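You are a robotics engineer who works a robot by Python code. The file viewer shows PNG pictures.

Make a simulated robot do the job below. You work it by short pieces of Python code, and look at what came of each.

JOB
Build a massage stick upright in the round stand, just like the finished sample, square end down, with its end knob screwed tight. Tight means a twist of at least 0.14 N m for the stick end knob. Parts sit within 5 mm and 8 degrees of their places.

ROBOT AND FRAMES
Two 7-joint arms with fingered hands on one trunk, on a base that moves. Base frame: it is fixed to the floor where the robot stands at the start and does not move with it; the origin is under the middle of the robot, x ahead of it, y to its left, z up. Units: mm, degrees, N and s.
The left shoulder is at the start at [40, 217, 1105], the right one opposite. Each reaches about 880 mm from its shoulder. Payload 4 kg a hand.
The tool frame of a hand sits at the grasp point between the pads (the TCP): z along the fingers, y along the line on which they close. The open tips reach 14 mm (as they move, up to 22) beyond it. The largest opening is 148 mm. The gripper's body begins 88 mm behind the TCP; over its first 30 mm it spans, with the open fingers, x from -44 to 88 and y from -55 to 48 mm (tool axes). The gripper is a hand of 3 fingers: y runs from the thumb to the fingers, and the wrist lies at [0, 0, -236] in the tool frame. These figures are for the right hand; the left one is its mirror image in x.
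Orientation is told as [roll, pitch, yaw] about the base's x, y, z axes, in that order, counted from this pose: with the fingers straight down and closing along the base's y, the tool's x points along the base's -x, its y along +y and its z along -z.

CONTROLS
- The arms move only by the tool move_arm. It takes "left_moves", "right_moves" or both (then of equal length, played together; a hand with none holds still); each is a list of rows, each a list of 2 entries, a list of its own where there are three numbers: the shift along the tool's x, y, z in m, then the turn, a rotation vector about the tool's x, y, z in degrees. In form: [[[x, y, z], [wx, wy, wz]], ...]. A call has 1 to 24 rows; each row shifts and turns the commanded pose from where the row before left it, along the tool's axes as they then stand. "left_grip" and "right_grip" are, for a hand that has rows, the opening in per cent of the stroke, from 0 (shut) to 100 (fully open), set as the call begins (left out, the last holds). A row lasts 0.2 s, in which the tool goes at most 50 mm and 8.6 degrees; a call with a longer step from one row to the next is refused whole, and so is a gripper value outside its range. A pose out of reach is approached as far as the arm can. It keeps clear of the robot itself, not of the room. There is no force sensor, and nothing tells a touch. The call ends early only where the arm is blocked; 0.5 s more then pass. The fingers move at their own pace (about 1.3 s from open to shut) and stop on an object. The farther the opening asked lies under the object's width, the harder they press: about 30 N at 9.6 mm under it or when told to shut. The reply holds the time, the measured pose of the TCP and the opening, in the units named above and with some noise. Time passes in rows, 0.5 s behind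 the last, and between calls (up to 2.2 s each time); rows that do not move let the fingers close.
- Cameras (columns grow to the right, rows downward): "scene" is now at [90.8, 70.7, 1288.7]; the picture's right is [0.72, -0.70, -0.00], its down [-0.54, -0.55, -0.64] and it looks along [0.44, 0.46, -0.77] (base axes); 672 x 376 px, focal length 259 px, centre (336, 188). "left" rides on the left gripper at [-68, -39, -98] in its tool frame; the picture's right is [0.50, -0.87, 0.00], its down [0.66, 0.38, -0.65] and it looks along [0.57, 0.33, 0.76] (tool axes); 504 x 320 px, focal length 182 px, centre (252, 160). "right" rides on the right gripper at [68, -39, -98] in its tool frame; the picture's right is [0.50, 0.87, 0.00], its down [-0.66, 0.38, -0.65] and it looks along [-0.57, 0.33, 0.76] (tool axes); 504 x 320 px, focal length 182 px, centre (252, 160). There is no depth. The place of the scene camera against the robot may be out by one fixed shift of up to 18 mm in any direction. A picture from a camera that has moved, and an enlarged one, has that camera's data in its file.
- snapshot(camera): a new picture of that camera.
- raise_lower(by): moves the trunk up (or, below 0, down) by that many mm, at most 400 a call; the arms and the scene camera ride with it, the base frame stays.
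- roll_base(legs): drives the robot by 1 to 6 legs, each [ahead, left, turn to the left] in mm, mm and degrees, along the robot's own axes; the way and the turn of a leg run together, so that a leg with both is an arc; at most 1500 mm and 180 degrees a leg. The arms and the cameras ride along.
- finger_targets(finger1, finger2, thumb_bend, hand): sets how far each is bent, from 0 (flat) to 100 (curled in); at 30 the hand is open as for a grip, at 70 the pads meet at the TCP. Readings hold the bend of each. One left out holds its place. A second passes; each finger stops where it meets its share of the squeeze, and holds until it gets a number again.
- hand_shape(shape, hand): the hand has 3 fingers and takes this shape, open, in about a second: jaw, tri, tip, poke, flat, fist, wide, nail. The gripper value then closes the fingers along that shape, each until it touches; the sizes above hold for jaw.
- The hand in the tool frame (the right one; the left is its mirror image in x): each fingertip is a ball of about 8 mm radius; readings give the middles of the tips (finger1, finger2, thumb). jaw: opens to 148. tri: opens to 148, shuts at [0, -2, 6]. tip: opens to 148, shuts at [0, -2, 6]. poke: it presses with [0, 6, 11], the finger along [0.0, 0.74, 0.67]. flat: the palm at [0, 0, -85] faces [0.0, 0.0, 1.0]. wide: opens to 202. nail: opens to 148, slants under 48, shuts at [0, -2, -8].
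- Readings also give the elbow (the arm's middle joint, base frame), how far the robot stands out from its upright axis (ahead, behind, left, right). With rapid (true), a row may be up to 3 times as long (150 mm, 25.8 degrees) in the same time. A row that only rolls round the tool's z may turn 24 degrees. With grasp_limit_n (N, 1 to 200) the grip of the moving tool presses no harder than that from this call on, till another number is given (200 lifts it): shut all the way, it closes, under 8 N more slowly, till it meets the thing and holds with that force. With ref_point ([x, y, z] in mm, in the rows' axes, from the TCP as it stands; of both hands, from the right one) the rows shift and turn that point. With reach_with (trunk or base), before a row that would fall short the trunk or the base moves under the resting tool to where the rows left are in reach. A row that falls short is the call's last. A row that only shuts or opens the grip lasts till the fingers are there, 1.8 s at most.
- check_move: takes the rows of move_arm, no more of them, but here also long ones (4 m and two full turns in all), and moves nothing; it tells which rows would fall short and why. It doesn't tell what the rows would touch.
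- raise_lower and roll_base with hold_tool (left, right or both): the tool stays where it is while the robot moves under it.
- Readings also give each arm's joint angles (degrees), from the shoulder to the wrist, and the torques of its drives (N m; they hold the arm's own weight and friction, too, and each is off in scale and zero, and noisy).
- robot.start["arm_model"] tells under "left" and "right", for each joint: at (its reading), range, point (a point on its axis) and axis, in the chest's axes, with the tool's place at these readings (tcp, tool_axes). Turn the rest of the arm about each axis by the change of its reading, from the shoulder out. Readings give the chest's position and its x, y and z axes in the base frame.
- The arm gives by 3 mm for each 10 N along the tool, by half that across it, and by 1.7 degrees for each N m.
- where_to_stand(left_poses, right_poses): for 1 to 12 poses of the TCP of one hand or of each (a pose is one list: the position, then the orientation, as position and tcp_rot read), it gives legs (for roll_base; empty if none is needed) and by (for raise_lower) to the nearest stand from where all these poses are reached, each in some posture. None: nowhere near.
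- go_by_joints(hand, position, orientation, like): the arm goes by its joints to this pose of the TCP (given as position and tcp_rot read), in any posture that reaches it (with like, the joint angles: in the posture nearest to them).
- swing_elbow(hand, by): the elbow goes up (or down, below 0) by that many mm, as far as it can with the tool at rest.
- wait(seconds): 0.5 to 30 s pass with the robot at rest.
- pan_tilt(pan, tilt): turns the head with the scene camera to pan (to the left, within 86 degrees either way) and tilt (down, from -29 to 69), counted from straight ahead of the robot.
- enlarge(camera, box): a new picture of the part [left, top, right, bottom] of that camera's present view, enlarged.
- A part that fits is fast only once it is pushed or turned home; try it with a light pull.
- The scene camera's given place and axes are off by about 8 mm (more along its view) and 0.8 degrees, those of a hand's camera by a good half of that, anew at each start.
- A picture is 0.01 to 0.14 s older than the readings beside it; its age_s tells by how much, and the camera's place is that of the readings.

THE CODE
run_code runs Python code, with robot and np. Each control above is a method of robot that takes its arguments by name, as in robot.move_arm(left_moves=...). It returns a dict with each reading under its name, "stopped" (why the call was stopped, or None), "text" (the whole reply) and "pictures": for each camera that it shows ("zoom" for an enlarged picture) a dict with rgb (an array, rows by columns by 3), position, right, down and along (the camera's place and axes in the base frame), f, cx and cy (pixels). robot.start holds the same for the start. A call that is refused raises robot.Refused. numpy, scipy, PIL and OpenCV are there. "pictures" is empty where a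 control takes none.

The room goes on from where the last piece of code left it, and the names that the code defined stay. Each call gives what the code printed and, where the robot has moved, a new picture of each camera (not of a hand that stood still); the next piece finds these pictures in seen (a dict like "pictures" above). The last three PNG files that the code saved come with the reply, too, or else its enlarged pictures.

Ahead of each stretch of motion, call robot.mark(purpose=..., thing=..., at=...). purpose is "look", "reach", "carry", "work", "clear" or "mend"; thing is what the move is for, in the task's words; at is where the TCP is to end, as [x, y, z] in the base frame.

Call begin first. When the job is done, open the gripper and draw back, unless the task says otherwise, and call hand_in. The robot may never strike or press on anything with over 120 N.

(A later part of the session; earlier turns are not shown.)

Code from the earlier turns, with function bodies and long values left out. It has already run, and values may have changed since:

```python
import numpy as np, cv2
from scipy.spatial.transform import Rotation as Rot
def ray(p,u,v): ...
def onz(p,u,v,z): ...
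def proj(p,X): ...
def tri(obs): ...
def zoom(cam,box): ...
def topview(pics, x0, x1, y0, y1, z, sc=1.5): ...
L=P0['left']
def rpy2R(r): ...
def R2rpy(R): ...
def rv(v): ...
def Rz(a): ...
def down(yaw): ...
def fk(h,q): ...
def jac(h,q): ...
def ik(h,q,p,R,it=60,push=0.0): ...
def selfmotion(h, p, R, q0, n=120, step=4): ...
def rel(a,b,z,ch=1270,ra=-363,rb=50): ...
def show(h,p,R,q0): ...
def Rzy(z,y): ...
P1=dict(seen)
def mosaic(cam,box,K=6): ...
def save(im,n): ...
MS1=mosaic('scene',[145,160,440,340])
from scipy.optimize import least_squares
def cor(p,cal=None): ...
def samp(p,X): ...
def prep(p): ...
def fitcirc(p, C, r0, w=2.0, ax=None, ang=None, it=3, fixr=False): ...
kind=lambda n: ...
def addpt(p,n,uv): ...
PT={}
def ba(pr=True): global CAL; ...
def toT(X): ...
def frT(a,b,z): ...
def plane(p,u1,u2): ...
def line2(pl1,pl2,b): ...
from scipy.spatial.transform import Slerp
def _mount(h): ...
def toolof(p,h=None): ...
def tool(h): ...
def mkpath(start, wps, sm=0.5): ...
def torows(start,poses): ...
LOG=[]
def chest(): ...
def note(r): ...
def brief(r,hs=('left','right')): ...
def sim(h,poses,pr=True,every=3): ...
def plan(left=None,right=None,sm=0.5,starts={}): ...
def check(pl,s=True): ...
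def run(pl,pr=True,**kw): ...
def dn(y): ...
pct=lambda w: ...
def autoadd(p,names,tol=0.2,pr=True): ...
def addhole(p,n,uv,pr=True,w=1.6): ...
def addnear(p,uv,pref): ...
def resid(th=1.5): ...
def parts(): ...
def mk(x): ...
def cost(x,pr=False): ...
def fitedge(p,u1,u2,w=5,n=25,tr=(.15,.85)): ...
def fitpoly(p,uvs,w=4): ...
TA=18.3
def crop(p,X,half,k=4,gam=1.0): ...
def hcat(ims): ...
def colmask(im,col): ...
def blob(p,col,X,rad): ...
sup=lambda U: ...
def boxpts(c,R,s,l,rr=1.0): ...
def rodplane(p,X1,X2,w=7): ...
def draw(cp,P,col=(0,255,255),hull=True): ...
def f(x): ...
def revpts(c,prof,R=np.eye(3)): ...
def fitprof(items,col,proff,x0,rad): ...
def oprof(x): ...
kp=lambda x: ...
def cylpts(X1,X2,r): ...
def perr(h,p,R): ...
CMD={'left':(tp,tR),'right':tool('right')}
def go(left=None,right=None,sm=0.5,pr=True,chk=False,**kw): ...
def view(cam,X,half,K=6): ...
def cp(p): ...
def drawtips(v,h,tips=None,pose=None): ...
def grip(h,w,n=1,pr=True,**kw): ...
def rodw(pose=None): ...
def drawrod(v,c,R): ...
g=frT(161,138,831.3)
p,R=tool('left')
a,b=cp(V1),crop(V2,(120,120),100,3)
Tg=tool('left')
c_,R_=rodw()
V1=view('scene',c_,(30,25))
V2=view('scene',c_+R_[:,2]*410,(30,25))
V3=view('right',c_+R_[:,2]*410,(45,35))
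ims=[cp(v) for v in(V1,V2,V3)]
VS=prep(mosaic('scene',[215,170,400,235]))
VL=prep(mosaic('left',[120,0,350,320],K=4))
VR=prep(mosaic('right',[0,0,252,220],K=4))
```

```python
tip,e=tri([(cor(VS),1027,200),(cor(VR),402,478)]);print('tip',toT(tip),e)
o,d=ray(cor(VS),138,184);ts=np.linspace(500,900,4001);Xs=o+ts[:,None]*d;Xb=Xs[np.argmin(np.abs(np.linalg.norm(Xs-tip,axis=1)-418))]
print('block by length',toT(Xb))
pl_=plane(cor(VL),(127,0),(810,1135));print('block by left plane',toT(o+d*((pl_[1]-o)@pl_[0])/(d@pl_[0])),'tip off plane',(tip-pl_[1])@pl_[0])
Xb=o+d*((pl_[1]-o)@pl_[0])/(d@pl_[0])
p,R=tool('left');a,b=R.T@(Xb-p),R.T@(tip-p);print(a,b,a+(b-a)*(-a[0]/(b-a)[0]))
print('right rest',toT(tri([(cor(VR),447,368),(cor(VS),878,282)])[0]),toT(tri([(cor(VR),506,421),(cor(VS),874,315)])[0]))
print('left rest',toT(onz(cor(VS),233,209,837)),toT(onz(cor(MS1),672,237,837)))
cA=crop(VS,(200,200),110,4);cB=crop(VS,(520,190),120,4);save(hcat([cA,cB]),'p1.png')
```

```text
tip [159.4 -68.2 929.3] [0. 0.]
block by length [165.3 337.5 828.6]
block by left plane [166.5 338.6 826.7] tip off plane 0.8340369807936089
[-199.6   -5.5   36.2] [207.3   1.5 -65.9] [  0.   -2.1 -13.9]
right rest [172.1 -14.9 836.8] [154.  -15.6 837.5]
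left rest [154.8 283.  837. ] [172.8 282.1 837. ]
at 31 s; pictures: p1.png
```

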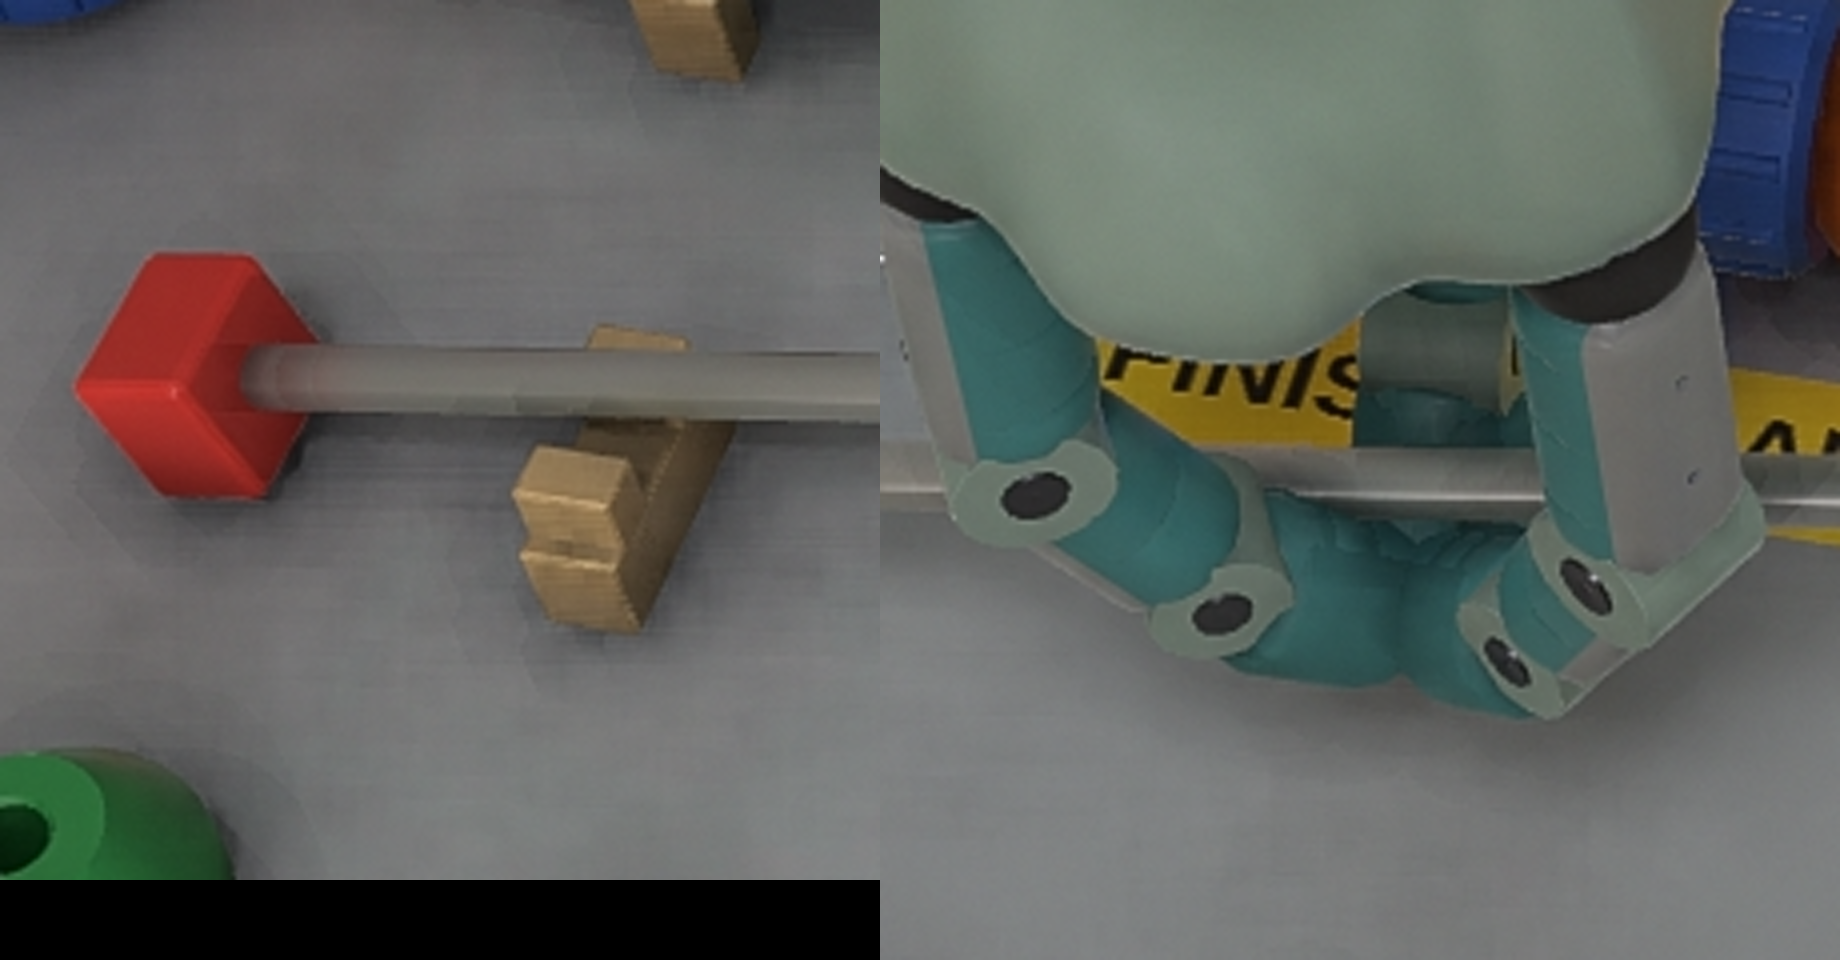

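```python
Xb=frT(166,338,827.7);dirr=(tip-Xb)/np.linalg.norm(tip-Xb)
def align(u,v):
    ax=np.cross(u,v);return Rot.from_rotvec(ax/np.linalg.norm(ax)*np.arccos(np.clip(u@v,-1,1))).as_matrix()
Rch=align(np.array([0,0,-1.]),-dirr)@dn(120)
pre=tip+30*dirr
print(perr('right',*CMD['right']))
mid=Slerp([0,1],Rot.from_matrix([dn(120),Rch]))(.6).as_matrix()
wp=[(frT(140,-135,958),mid,30,7),(pre,Rch,20,7)]
go(right=wp,chk=True);
```

```text
([0.03, 0.1, 0.1], [-0.0, 0.0, -0.01])
rows 14
every row is in reach
right fingertips at the last pose, as now bent (base frame): [[530.0, 262.0, 902.0], [497.0, 265.0, 952.0], [554.0, 283.0, 953.0]]
right
   0 [  94.4 -150.   942.6] q [  92.   16. -104.   98. -116.   90.   13.] elb [ -25. -399. 1242.] wr [  95. -155. 1178.] e 0.0
   3 [ 111.7 -144.3  948.4] q [  86.   24.  -95.   96. -109.   80.    6.] elb [ -49. -444. 1206.] wr [ 111. -217. 1173.] e 0.0
   6 [ 132.1 -137.6  955.3] q [ 76.  30. -84.  90. -95.  72.  -9.] elb [ -76. -471. 1155.] wr [ 130. -282. 1141.] e 0.0
   9 [ 147.6 -119.9  949.4] q [ 64.  29. -74.  79. -80.  68. -29.] elb [ -95. -463. 1094.] wr [ 144. -319. 1075.] e 0.0
   12 [158.1 -99.  937.5] q [ 54.  23. -66.  67. -68.  73. -49.] elb [-102. -428. 1043.] wr [ 154. -326. 1000.] e 0.0
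   13 [158.9 -97.3 936.6] q [ 54.  22. -65.  65. -67.  73. -51.] elb [-102. -424. 1040.] wr [ 155. -326.  994.] e 0.0
at 31 s; pictures: scene
```

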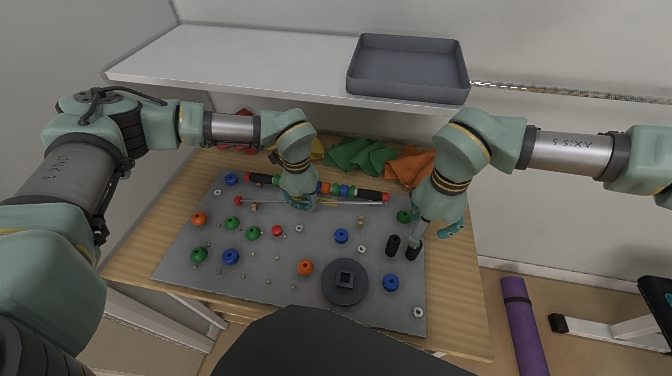

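```python
robot.mark(purpose='mend',thing='massage stick rod',at=(tip-20*dirr).tolist())
r=go(right=wp,right_grip=pct(40))
MR3=prep(mosaic('right',[120,0,400,230]))
v=cp(MR3);draw(v,cylpts(tip,Xb,4));drawtips(v,'right')
for n in PT:
    u=proj(cor(MR3),PT[n]);cv2.circle(v['rgb'],tuple(int(x) for x in u),2,(255,255,0),-1)
save(v,'p1.png')
V2=view('scene',tip,(45,35));v=cp(V2);draw(v,cylpts(tip,Xb,4));drawtips(v,'right');save(v,'p2.png')
```

```text
t 33.8 stopped None chest z 1234.8
  right T [157.9 -98.9 937.2] rot [-64.4, -56.2, 175.7] w 40.9 q [ 53.  23. -64.  67. -67.  73. -50.] elbowT [-106.9 -428.4 1039.9]
     tips [[24.3, 13.9, 5.3], [-24.3, 13.3, 4.9], [0.7, -27.4, 5.9]] tq [21.83, -0.26, 5.87, 5.3, 0.85, 0.56, -0.01]
   right err ([0.51, -0.41, 0.06], [0.13, -0.18, -0.09])
at 34 s; pictures: scene, right, p1.png, p2.png
```

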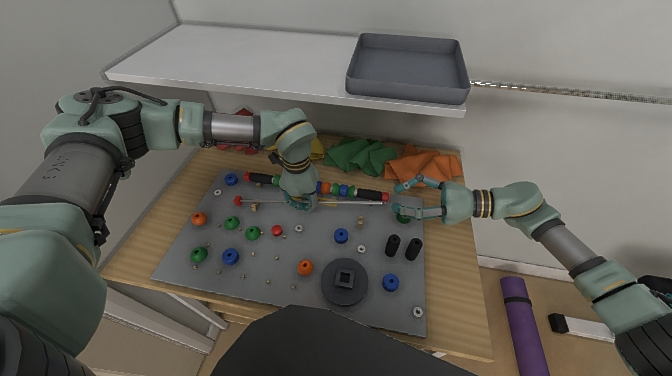

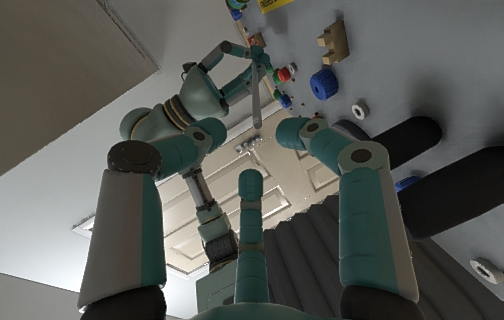

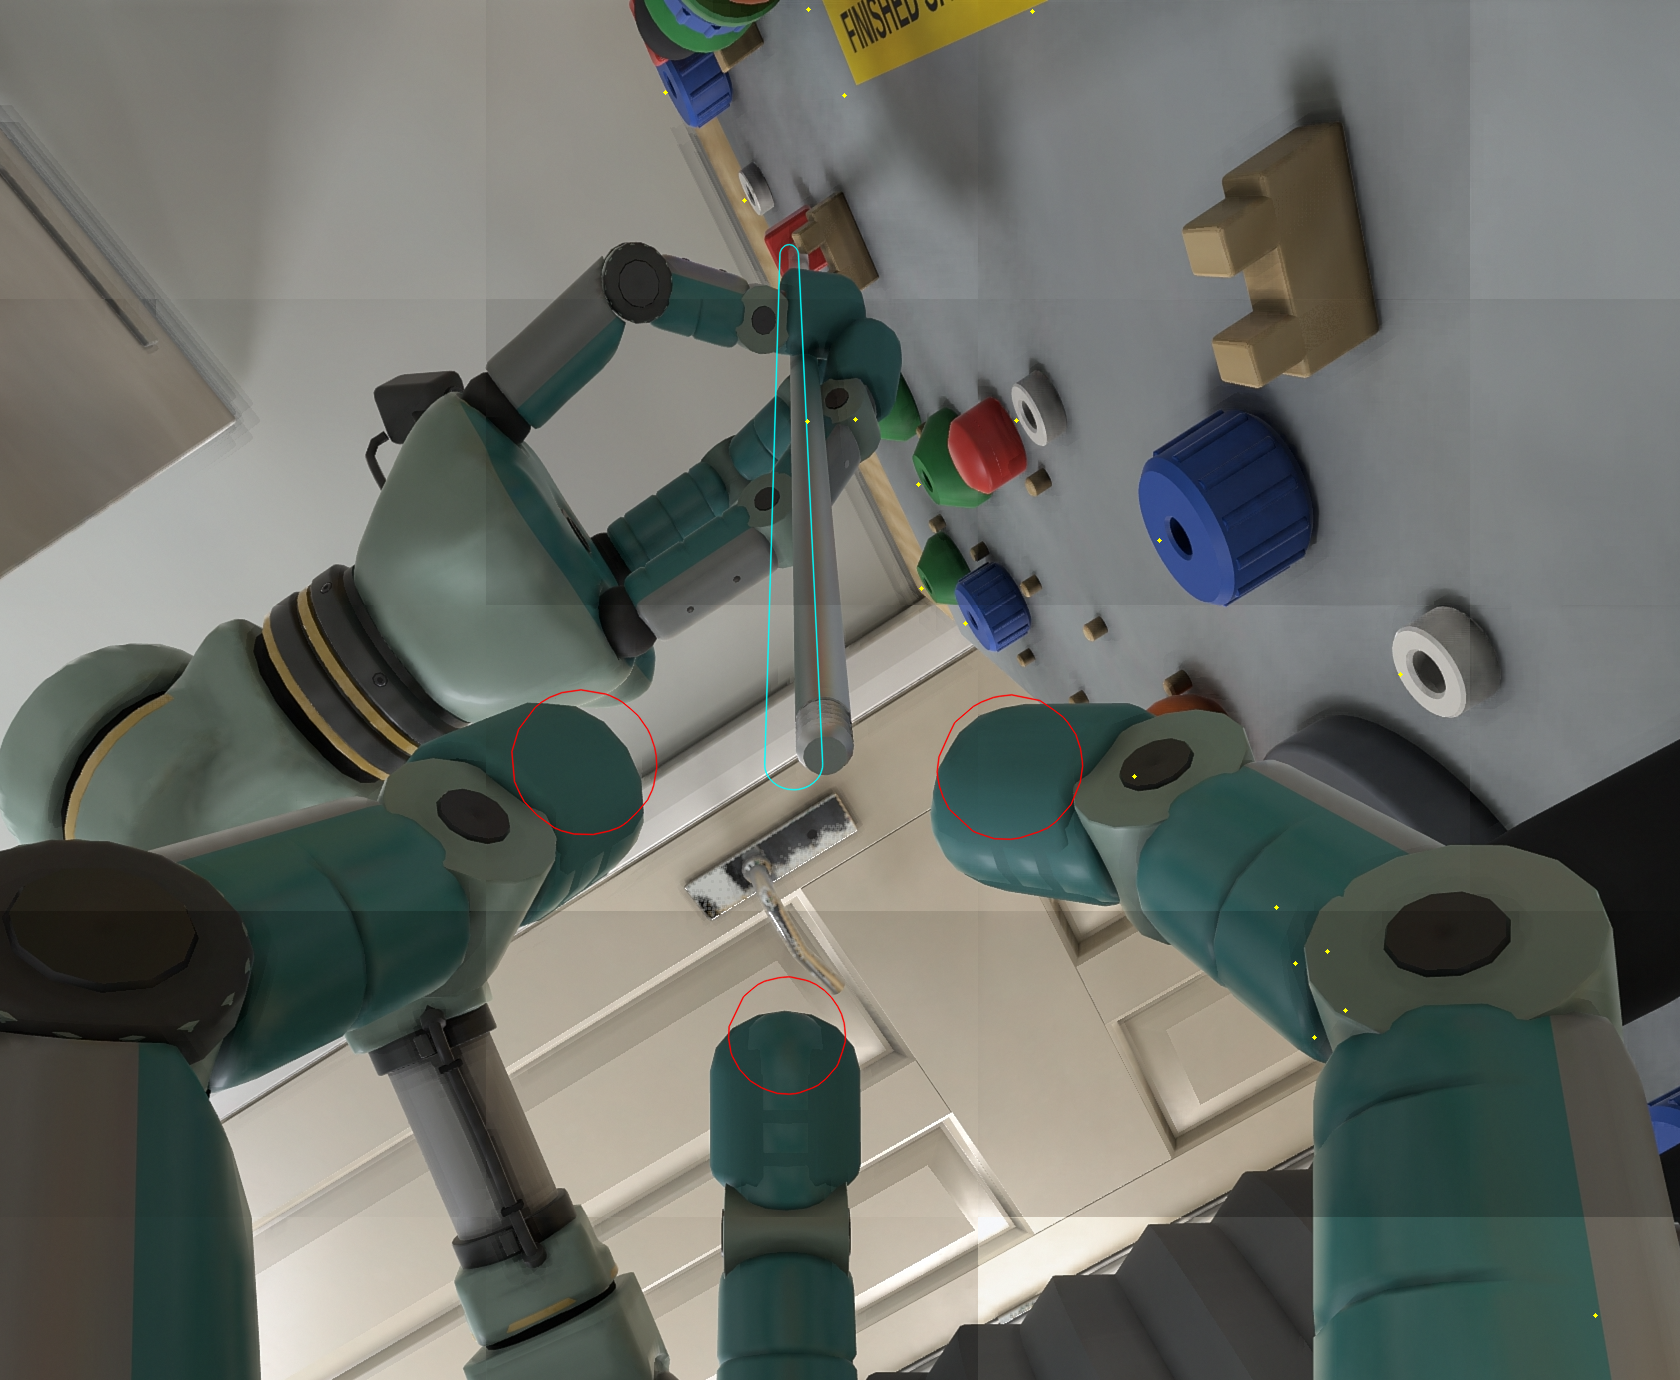

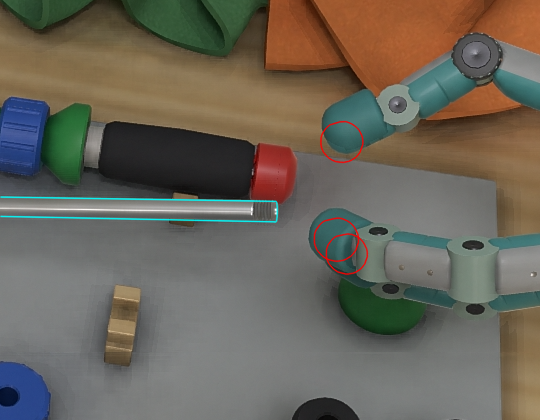

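```python
for n,uv in dict(blue2=(1181,537),spacer2=(1430,669),spacer3=(1029,413)).items(): addhole(MR3,n,uv)
print(addnear(MR3,(857,84),'lab'))
ba();resid()
C0=np.mean([PT['sock%d'%i] for i in range(1,5)],0);print(C0);parts()
tip,e=tri([(cor(VS),1027,200),(cor(VR),402,478),(cor(MR3),826,751)]);print('tip',toT(tip),e)
o,d=ray(cor(VS),138,184);Xs=o+ts[:,None]*d;Xb=Xs[np.argmin(np.abs(np.linalg.norm(Xs-tip,axis=1)-418))];print(toT(Xb))
v=cp(MR3);draw(v,cylpts(tip,Xb,4));drawtips(v,'right');save(v['rgb'][550:1250,400:1200],'p1.png')
```

```text
blue2 [ 7.  -9.8  0. ] 3.57 0.22 [0.  0.7]
spacer2 [ 6.3 -7.   0. ] 4.12 0.2 [-1.4  3.7]
spacer3 [  7.6 -11.7   0. ] 3.15 0.24 [-0.1  2. ]
lab4
rms 0.6
scene [-0.76, -0.22, -0.21, 5.5, -12.44, 19.89] sd [0.06, 0.06, 0.03, 0.69, 0.73, 0.53]
scene0 [-0.75, -0.2, -0.22, 8.69, -13.78, 19.92] sd [0.06, 0.06, 0.04, 0.65, 0.64, 0.56]
left [-0.21, 0.0, 0.05, 3.46, -1.95, 8.99] sd [0.05, 0.07, 0.05, 0.44, 0.37, 0.3]
right [-0.24, 0.46, 0.05, -1.27, -0.73, 0.21] sd [0.04, 0.03, 0.02, 0.15, 0.25, 0.17]
{'blue': 832.0, 'green': 830.1, 'grip': 881.8, 'lab': 811.0, 'orange': 838.0, 'sock': 839.6, 'spacer': 818.0} sd 0.2
scene 24 0.24; right 20 0.27; right 7 0.26; right 13 0.39; left 14 0.23; scene 15 0.11; right 4 0.46; 
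 res scene lab2 [-0.6  1.5]
[347.1 307.7 839.6]
blue1 [  14.9 -103.8  832. ]; blue2 [111.4  28.2 832. ]; blue3 [  4.1 282.7 832. ]; blue4 [238.9 393.6 832. ]; green1 [ 206.3 -129.9  830.1]; green2 [ 79.2 257.5 830.1]; green3 [ 97.9 326.7 830.1]; green4 [ -3.1 366.1 830.1]; grip1 [ 94.4 -99.4 881.8]; grip2 [  94.4 -149.2  881.8]; lab1 [231.  209.6 811. ]; lab2 [231.3  59.8 811. ]; lab3 [207.8  59.5 811. ]; lab4 [208.2 208.5 811. ]; orange1 [ 11.2  95.4 838. ]; orange2 [ 89.4 414.1 838. ]; sock1 [ 11.2  11.2 839.6]; sock2 [ 11.2 -11.2 839.6]; sock3 [-11.2 -11.2 839.6]; sock4 [-11.3  11.2 839.6]; spacer1 [ -34.6 -165.8  818. ]; spacer2 [ 87.5 -27.9 818. ]; spacer3 [115.7 142.8 818. ]; spacer4 [187.7 414.2 818. ]
tip [160.  -67.9 924.1] [0.6 0.7 0.7]
[165.9 337.9 824. ]
at 34 s; pictures: p1.png
```

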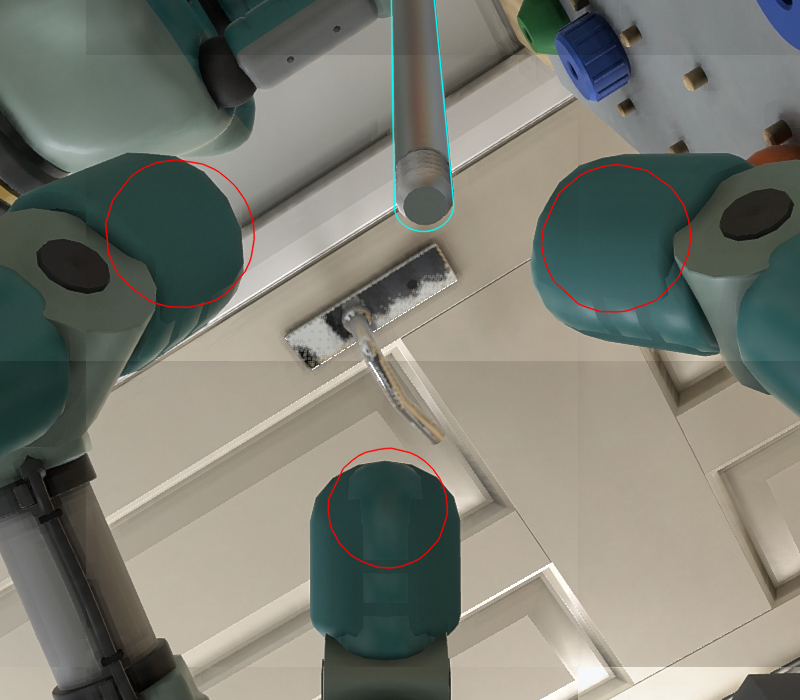

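```python
MZ=810.0
dirr=(tip-Xb)/np.linalg.norm(tip-Xb)
Rch=align(np.array([0,0,-1.]),-dirr)@dn(120)
g=tip-20*dirr
r=go(right=[(tip+16*dirr,Rch,12),(g,Rch,14)],pr=False)
r=grip('right',0)
p,R=tool('right')
V1=view('right',p,(70,60));v=cp(V1);draw(v,cylpts(tip,Xb,4));drawtips(v,'right')
V2=view('scene',tip,(45,35));w=cp(V2);draw(w,cylpts(tip,Xb,4));drawtips(w,'right');save(hcat([v,w]),'p1.png')
```

```text
t 38.0 stopped None chest z 1234.8
  right T [159.9 -48.5 920.5] rot [-65.1, -56.7, 176.3] w 6.6 q [ 52.  18. -65.  65. -68.  68. -49.] elbowT [-101.  -395.  1022.6]
     tips [[13.2, 6.7, 5.7], [-6.8, 3.7, 5.5], [-0.3, -11.3, 6.3]] tq [21.47, -0.57, 5.28, 6.18, 0.69, 0.21, 0.04]
   err ([0.34, 1.03, 1.15], [0.56, -0.12, -0.12]) bend [66.0, 70.0, 68.0]
at 38 s; pictures: scene, right, p1.png
```

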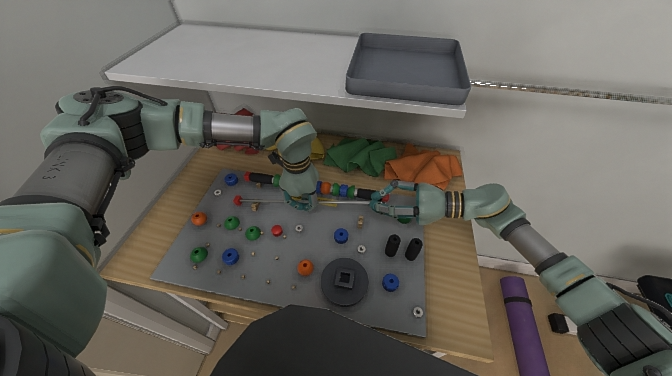

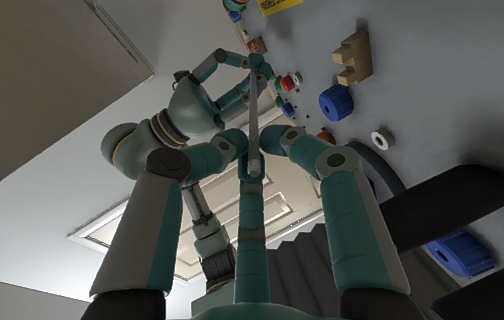

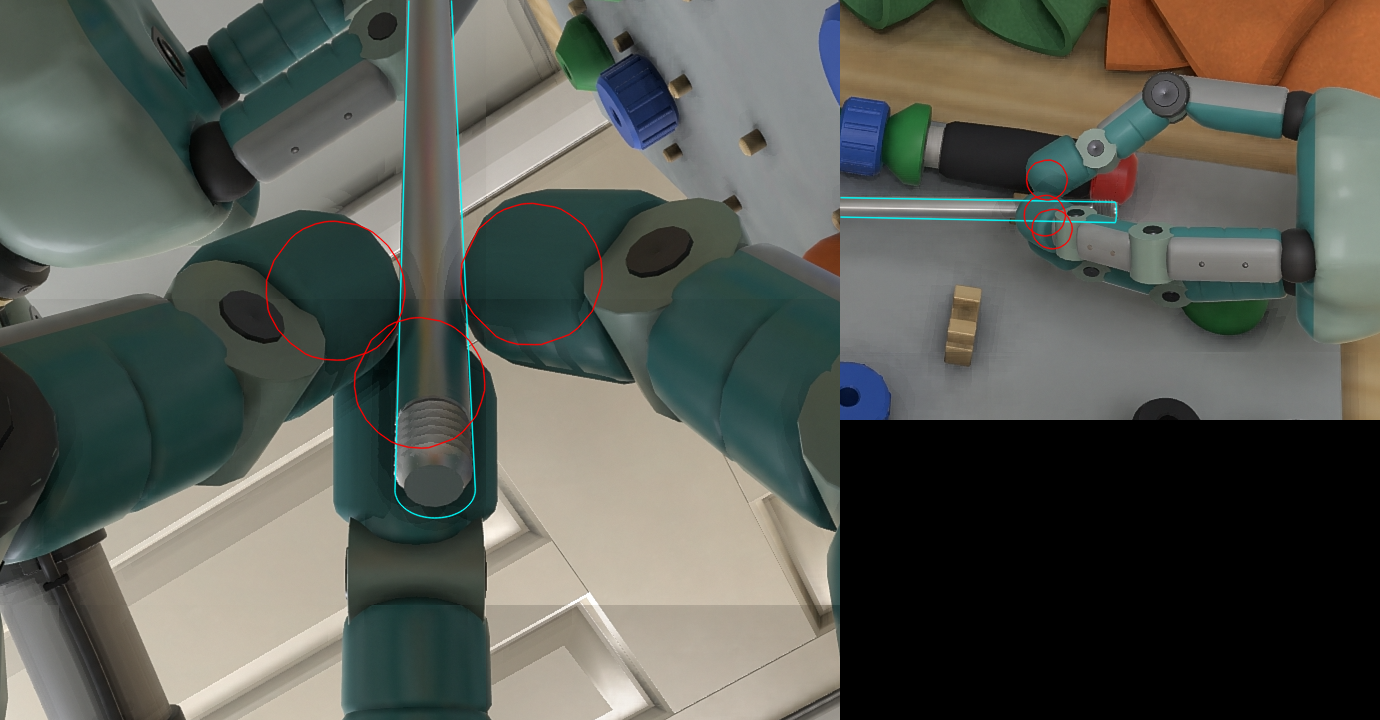

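```python
def fitblock(views,c0,R0_,free='cxyzr',pr=True,rad=24):
    vs=[(cor(p),sup(blob(p,'red',c0,rad))+.4) for p in views]
    def un(x): return c0+x[:3],R0_@Rz(x[3])
    def f(x):
        c,R=un(x);P=boxpts(c,R,22.1,16,2.26)
        return np.r_[np.concatenate([sup(proj(q,P))-s for q,s in vs]),x[:3]*.02]
    best=min((least_squares(f,[0,0,0,r0],loss='cauchy',f_scale=.4) for r0 in(-30,0,30)),key=lambda s:s.cost)
    if pr: print('block',np.round(toT(un(best.x)[0]),2).tolist(),'roll',best.x[3].round(2),'res',np.median(np.abs(best.fun)).round(2))
    return un(best.x)
Vb=view('scene',Xb,(20,20))
Rb0=align(Rz(TA)@[0,-1,0],dirr)@Rz(TA)@rv([90,0,0])
cb,Rb=fitblock([Vb],Xb,Rb0)
Mup=align(dirr,np.array([0,0,1.]));Re=Mup@Rb
yawb=(np.degrees(np.arctan2(Re[1,0],Re[0,0]))-TA+45)%90-45;print('block yaw upright',yawb,'hand',R2rpy(Mup@Rch)-[0,0,TA])
pr_,Rr_=CMD['right'];pl0,Rl0=CMD['left']
def rigid(f,cblock,tw):
    M=Slerp([0,1],Rot.from_matrix([np.eye(3),Mup]))(f).as_matrix()
    T=rv((M@dirr)*tw)
    return (cblock+M@(pl0-Xb),M@Rl0),(cblock+M@(pr_-Xb),T@M@Rr_)
keys=[(0,Xb),(0,frT(166,338,846)),(0.03,frT(155,332,878)),(.2,frT(110,290,885)),(.45,frT(62,200,888)),(.72,frT(22,100,886)),(.93,frT(2,18,880)),(1,frT(0,0,873))]
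from scipy.interpolate import PchipInterpolator
kt=np.array([0,3.0,5.5,9,13.5,18,21.5,24]);Fk=PchipInterpolator(kt,[k[0] for k in keys]);Ck=PchipInterpolator(kt,np.array([k[1] for k in keys]))
ti=np.r_[.5,1.4,np.arange(3,22),22.1,23.2,24]
seq=[rigid(float(Fk(t)),Ck(t),-yawb*float(Fk(t))) for t in ti]
pl={h:dict(start=CMD[h],poses=[s[i] for s in seq]) for i,h in enumerate(('left','right'))}
for v in pl.values(): v['rows']=torows(v['start'],v['poses']);print(np.round([np.linalg.norm(r_[0])*1000 for r_ in v['rows']]),np.round([np.linalg.norm(r_[1]) for r_ in v['rows']]))
check(pl)
```

```text
block [167.35, 337.93, 822.78] roll 0.9 res 0.13
block yaw upright 0.1657823867945467 hand [  0.   0. 120.]
[ 2.  6. 14. 16. 19. 14. 20. 24. 22. 20. 21. 21. 20. 18. 17. 16. 14. 13. 13. 12.  8.  3.  3.  3.] [0. 0. 0. 0. 1. 2. 3. 4. 4. 4. 4. 4. 4. 4. 5. 5. 5. 5. 5. 5. 4. 3. 2. 1.]
[ 2.  6. 14. 17. 23. 18. 28. 33. 31. 27. 27. 26. 24. 22. 21. 20. 18. 16. 14. 11.  9. 10.  9.  6.] [0. 0. 0. 0. 1. 2. 3. 4. 4. 4. 4. 4. 4. 4. 5. 5. 5. 5. 5. 5. 4. 3. 2. 1.]
rows 24
every row is in reach
left fingertips at the last pose, as now bent (base frame): [[348.0, 293.0, 1072.0], [349.0, 291.0, 1080.0], [356.0, 296.0, 1076.0]]
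right fingertips at the last pose, as now bent (base frame): [[352.0, 291.0, 1265.0], [339.0, 306.0, 1265.0], [354.0, 313.0, 1265.0]]
left
   0 [160.9 138.  864.5] q [  79.   49.  -99.  101. -127.   89.   39.] elb [  22.  367. 1180.] wr [ 161.  138. 1100.] e 0.0
   3 [158.6 137.2 899.3] q [  83.   50.  -98.  103. -125.   92.   38.] elb [  21.  374. 1199.] wr [ 159.  139. 1135.] e 0.0
   6 [133.2 125.  942.9] q [  85.   55.  -94.  112. -121.   92.   40.] elb [   4.  397. 1212.] wr [ 134.  152. 1177.] e 0.0
   9 [ 94.3  96.7 987.8] q [  83.   61.  -86.  121. -112.   85.   45.] elb [ -23.  427. 1212.] wr [  95.  174. 1210.] e 0.0
   12 [  62.4   61.4 1026.3] q [  79.   65.  -78.  128. -104.   75.   51.] elb [ -42.  444. 1207.] wr [  64.  187. 1226.] e 0.0
   15 [  35.    32.5 1056.7] q [ 73.  69. -73. 134. -95.  60.  54.] elb [ -63.  460. 1198.] wr [  37.  201. 1222.] e 0.0
   18 [  11.4    6.4 1076.8] q [ 65.  71. -69. 138. -87.  42.  54.] elb [ -83.  472. 1183.] wr [  14.  210. 1196.] e 0.0
   21 [  -1.5  -12.3 1080.7] q [ 53.  71. -67. 138. -74.  27.  42.] elb [ -95.  474. 1159.] wr [   2.  212. 1152.] e 0.0
   23 [  -2.3  -11.  1076.3] q [ 46.  71. -63. 137. -64.  25.  31.] elb [-104.  476. 1147.] wr [   1.  218. 1133.] e 0.0
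right
   0 [160.3 -48.4 921.8] q [ 53.  17. -66.  63. -68.  69. -49.] elb [ -93. -392. 1027.] wr [ 157. -277.  978.] e 0.0
   3 [158.  -48.8 958.2] q [ 55.  19. -66.  70. -69.  67. -41.] elb [ -91. -408. 1042.] wr [ 155. -277. 1016.] e 0.0
   6 [ 132.7  -53.6 1021.4] q [ 62.  26. -69.  87. -74.  60. -21.] elb [ -89. -448. 1086.] wr [ 129. -274. 1104.] e 0.0
   9 [  94.2  -60.4 1103.3] q [ 79.  30. -74. 102. -83.  62.   5.] elb [ -75. -476. 1179.] wr [  91. -258. 1232.] e 0.0
   12 [  62.7  -66.1 1173.9] q [ 95.  29. -77. 107. -85.  74.  16.] elb [ -66. -469. 1273.] wr [  60. -230. 1343.] e 0.0
   15 [  35.8  -57.  1230. ] q [110.  22. -79. 103. -85.  87.  19.] elb [ -64. -428. 1360.] wr [  34. -177. 1433.] e 0.0
   18 [  12.9  -38.1 1266.7] q [122.  12. -83.  96. -84. 100.  17.] elb [ -73. -364. 1432.] wr [  12. -105. 1493.] e 0.0
   21 [   0.6  -13.9 1275.8] q [130.   2. -88.  87. -85. 110.  11.] elb [ -86. -292. 1472.] wr [   0.  -29. 1511.] e 0.0
   23 [  -0.    0. 1271.] q [132.  -3. -90.  84. -85. 112.  10.] elb [ -88. -264. 1477.] wr [  -0.    0. 1507.] e 0.0
at 38 s; pictures: scene, 343_zoom.png
```

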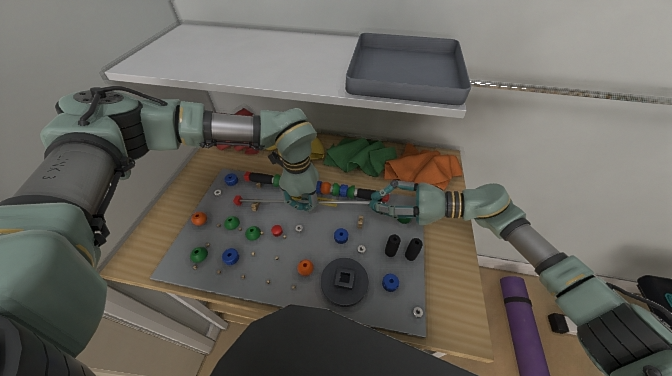

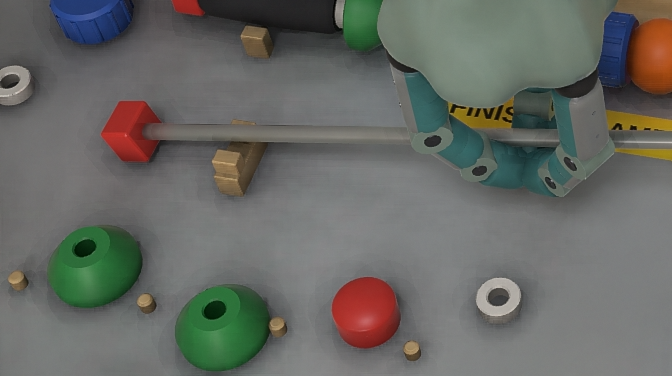

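```python
for L_ in LOG[-8:]:
    x,y,hd=L_['robot x, y, heading'];e=Rz(-hd)@(np.array(L_['left_elbow'])-[x,y,0]);print(L_['stands out'],e,toT(L_['left_elbow']))
P1['left']['cam']='left';L['cam']='left'
for uv in[(215,11),(226,28),(218,20)]: print('casing floor',toT(onz(cor(P1['left']),*uv,0)))
print('door handle',toT([-148.4,725.7,1016.8]),toT([-39.2,751.7,1029.1]))
def rigid(f,cblock,tw,twl):
    M=Slerp([0,1],Rot.from_matrix([np.eye(3),Mup]))(f).as_matrix()
    T=rv((M@dirr)*tw);TL=rv((M@dirr)*twl)
    return (cblock+TL@M@(pl0-Xb),TL@M@Rl0),(cblock+M@(pr_-Xb),T@M@Rr_)
seq=[rigid(float(Fk(t)),Ck(t),0,-22*float(Fk(t))**2) for t in ti]
pl={h:dict(start=CMD[h],poses=[s[i] for s in seq]) for i,h in enumerate(('left','right'))}
for v in pl.values(): v['rows']=torows(v['start'],v['poses'])
check(pl,False);sim('left',pl['left']['poses']);
```

```text
[572.0, 276.0, 541.0, 351.0] [ 304.2  466.9 1172.1] [  22.9  365.5 1172.1]
[572.0, 276.0, 555.0, 350.0] [ 293.   481.5 1203.8] [  14.6  382.  1203.8]
[572.0, 276.0, 540.0, 350.0] [ 302.7  464.2 1167. ] [  20.9  363.2 1167. ]
[572.0, 276.0, 540.0, 350.0] [ 302.7  464.2 1167. ] [  20.9  363.2 1167. ]
[572.0, 276.0, 546.0, 350.0] [ 301.4  472.3 1180.7] [  21.2  371.4 1180.7]
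[640.0, 276.0, 545.0, 415.0] [ 301.4  472.3 1180.7] [  21.2  371.4 1180.7]
[632.0, 276.0, 546.0, 380.0] [ 301.4  472.3 1180.7] [  21.2  371.4 1180.7]
[632.0, 276.0, 546.0, 380.0] [ 301.4  472.3 1180.7] [  21.2  371.4 1180.7]
casing floor [-60.  577.2   0. ]
casing floor [-155.5  587.4    0. ]
casing floor [-98.6 594.9   0. ]
door handle [-339.2  552.5 1016.8] [-227.3  542.9 1029.1]
rows 24
every row is in reach
left fingertips at the last pose, as now bent (base frame): [[342.0, 294.0, 1072.0], [342.0, 292.0, 1081.0], [350.0, 293.0, 1076.0]]
right fingertips at the last pose, as now bent (base frame): [[352.0, 291.0, 1265.0], [339.0, 306.0, 1265.0], [354.0, 313.0, 1265.0]]
   0 [160.9 138.  864.5] q [  79.   49.  -99.  101. -127.   89.   39.] elb [  22.  367. 1180.] wr [ 161.  138. 1100.] e 0.0
   3 [158.6 137.2 899.3] q [  83.   50.  -98.  103. -125.   92.   38.] elb [  21.  374. 1199.] wr [ 159.  139. 1135.] e 0.0
   6 [133.1 125.  942.9] q [  85.   55.  -94.  111. -121.   92.   40.] elb [   5.  397. 1212.] wr [ 134.  152. 1177.] e 0.0
   9 [ 94.   96.7 987.8] q [  83.   61.  -86.  120. -111.   86.   43.] elb [ -21.  426. 1213.] wr [ 101.  174. 1210.] e 0.0
   12 [  61.7   61.6 1026.4] q [ 80.  64. -79. 125. -99.  77.  45.] elb [ -36.  440. 1207.] wr [  79.  186. 1226.] e 0.0
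   15 [  33.5   32.9 1056.9] q [ 74.  66. -73. 127. -86.  67.  41.] elb [ -51.  451. 1195.] wr [  67.  199. 1221.] e 0.0
   18 [   8.9    7.2 1077. ] q [ 65.  66. -68. 127. -71.  58.  29.] elb [ -59.  453. 1174.] wr [  65.  204. 1194.] e 0.0
   21 [  -5.1  -10.9 1080.8] q [ 56.  63. -64. 123. -57.  56.   9.] elb [ -59.  444. 1141.] wr [  76.  199. 1151.] e 0.0
   23 [  -6.3   -9.3 1076.3] q [ 52.  62. -62. 121. -54.  59.   1.] elb [ -61.  441. 1129.] wr [  83.  202. 1133.] e 0.0
at 38 s; pictures: scene
```

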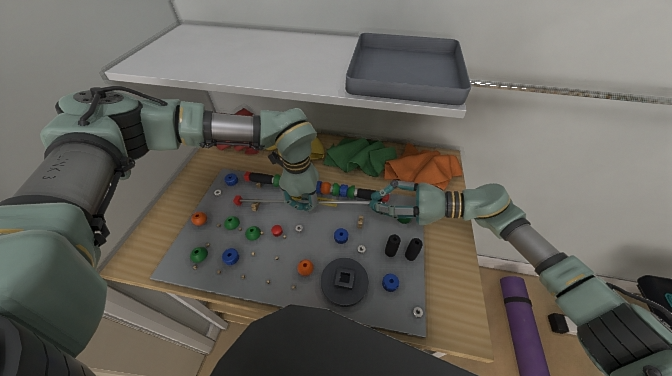

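```python
robot.mark(purpose='carry',thing='massage stick rod',at=pl['right']['poses'][-1][0].tolist())
r=run(pl)
for h in pl: CMD[h]=pl[h]['poses'][-1]
Vb=view('scene',frT(0,0,865),(30,35));save(Vb,'p1.png')
p,R=tool('right');V1=view('right',p,(70,70));save(V1,'p2.png')
```

```text
t 43.4 stopped None chest z 1231.7
  left T [  -6.8  -10.1 1076.9] rot [4.0, 76.0, 89.6] w 4.2 q [ 54.  63. -64. 122. -53.  57.   2.] elbowT [ -59.3  441.4 1132.6]
     tips [[-5.3, 0.5, 5.1], [6.1, 1.3, 5.3], [-0.3, -7.9, 4.2]] tq [11.13, 5.77, 6.32, 1.48, 0.54, 0.08, -0.09]
  right T [  -1.2   -4.4 1271.9] rot [-0.5, -0.2, 138.3] w 0.1 q [132.  -1. -89.  86. -86. 113.  10.] elbowT [ -91.5 -271.3 1477.1]
     tips [[7.8, 4.0, 6.2], [-2.8, 3.0, 5.0], [0.3, -4.3, 6.4]] tq [17.23, 4.08, 5.21, -4.26, -0.01, -0.03, 0.06]
   left err [ 0.5  0.2 -0.9] [0.08, 0.18, 0.02]
   right err [ 0.3 -3.7  1.4] [0.43, -0.05, 0.04]
at 43 s; pictures: scene, right, left, p1.png, p2.png
```

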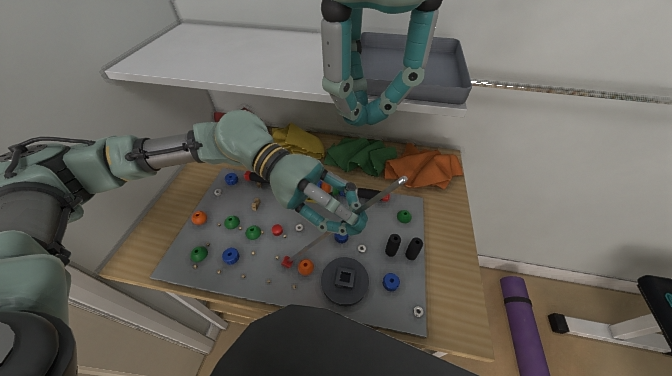

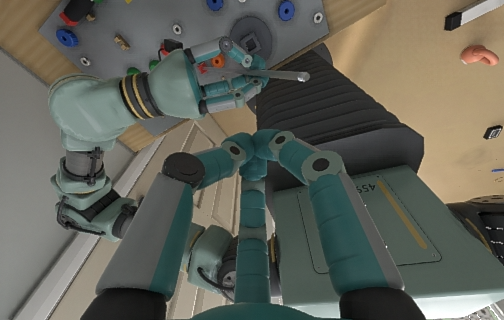

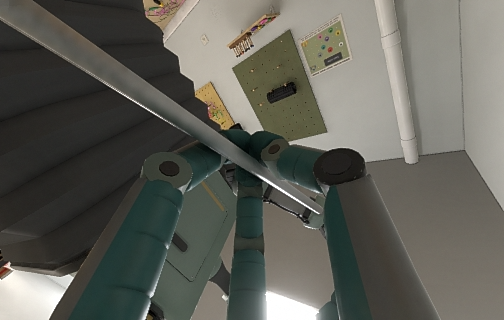

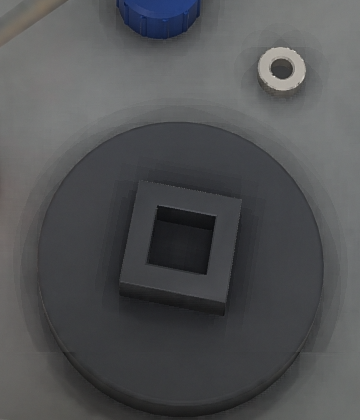

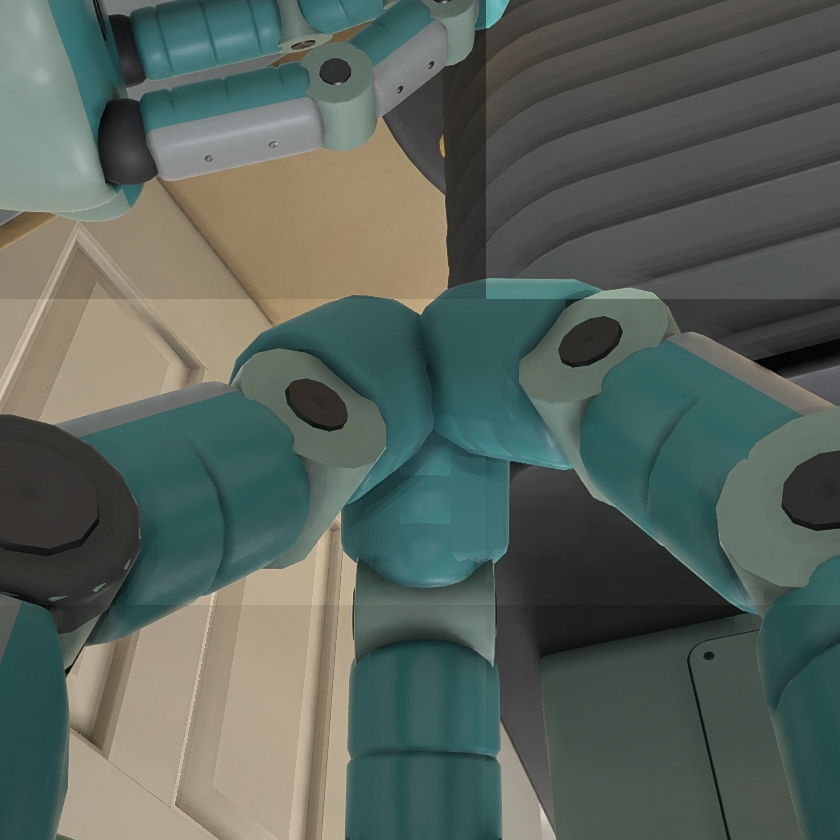

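```python
VS=prep(mosaic('scene',[180,165,440,325]));save(VS,'p1.png')
VR=prep(mosaic('right',[130,0,330,130]));save(VR,'p2.png')
VL=prep(mosaic('left',[0,0,380,260],K=4));save(VL,'p3.png')
```

```text
at 43 s; pictures: p1.png, p2.png, p3.png
```

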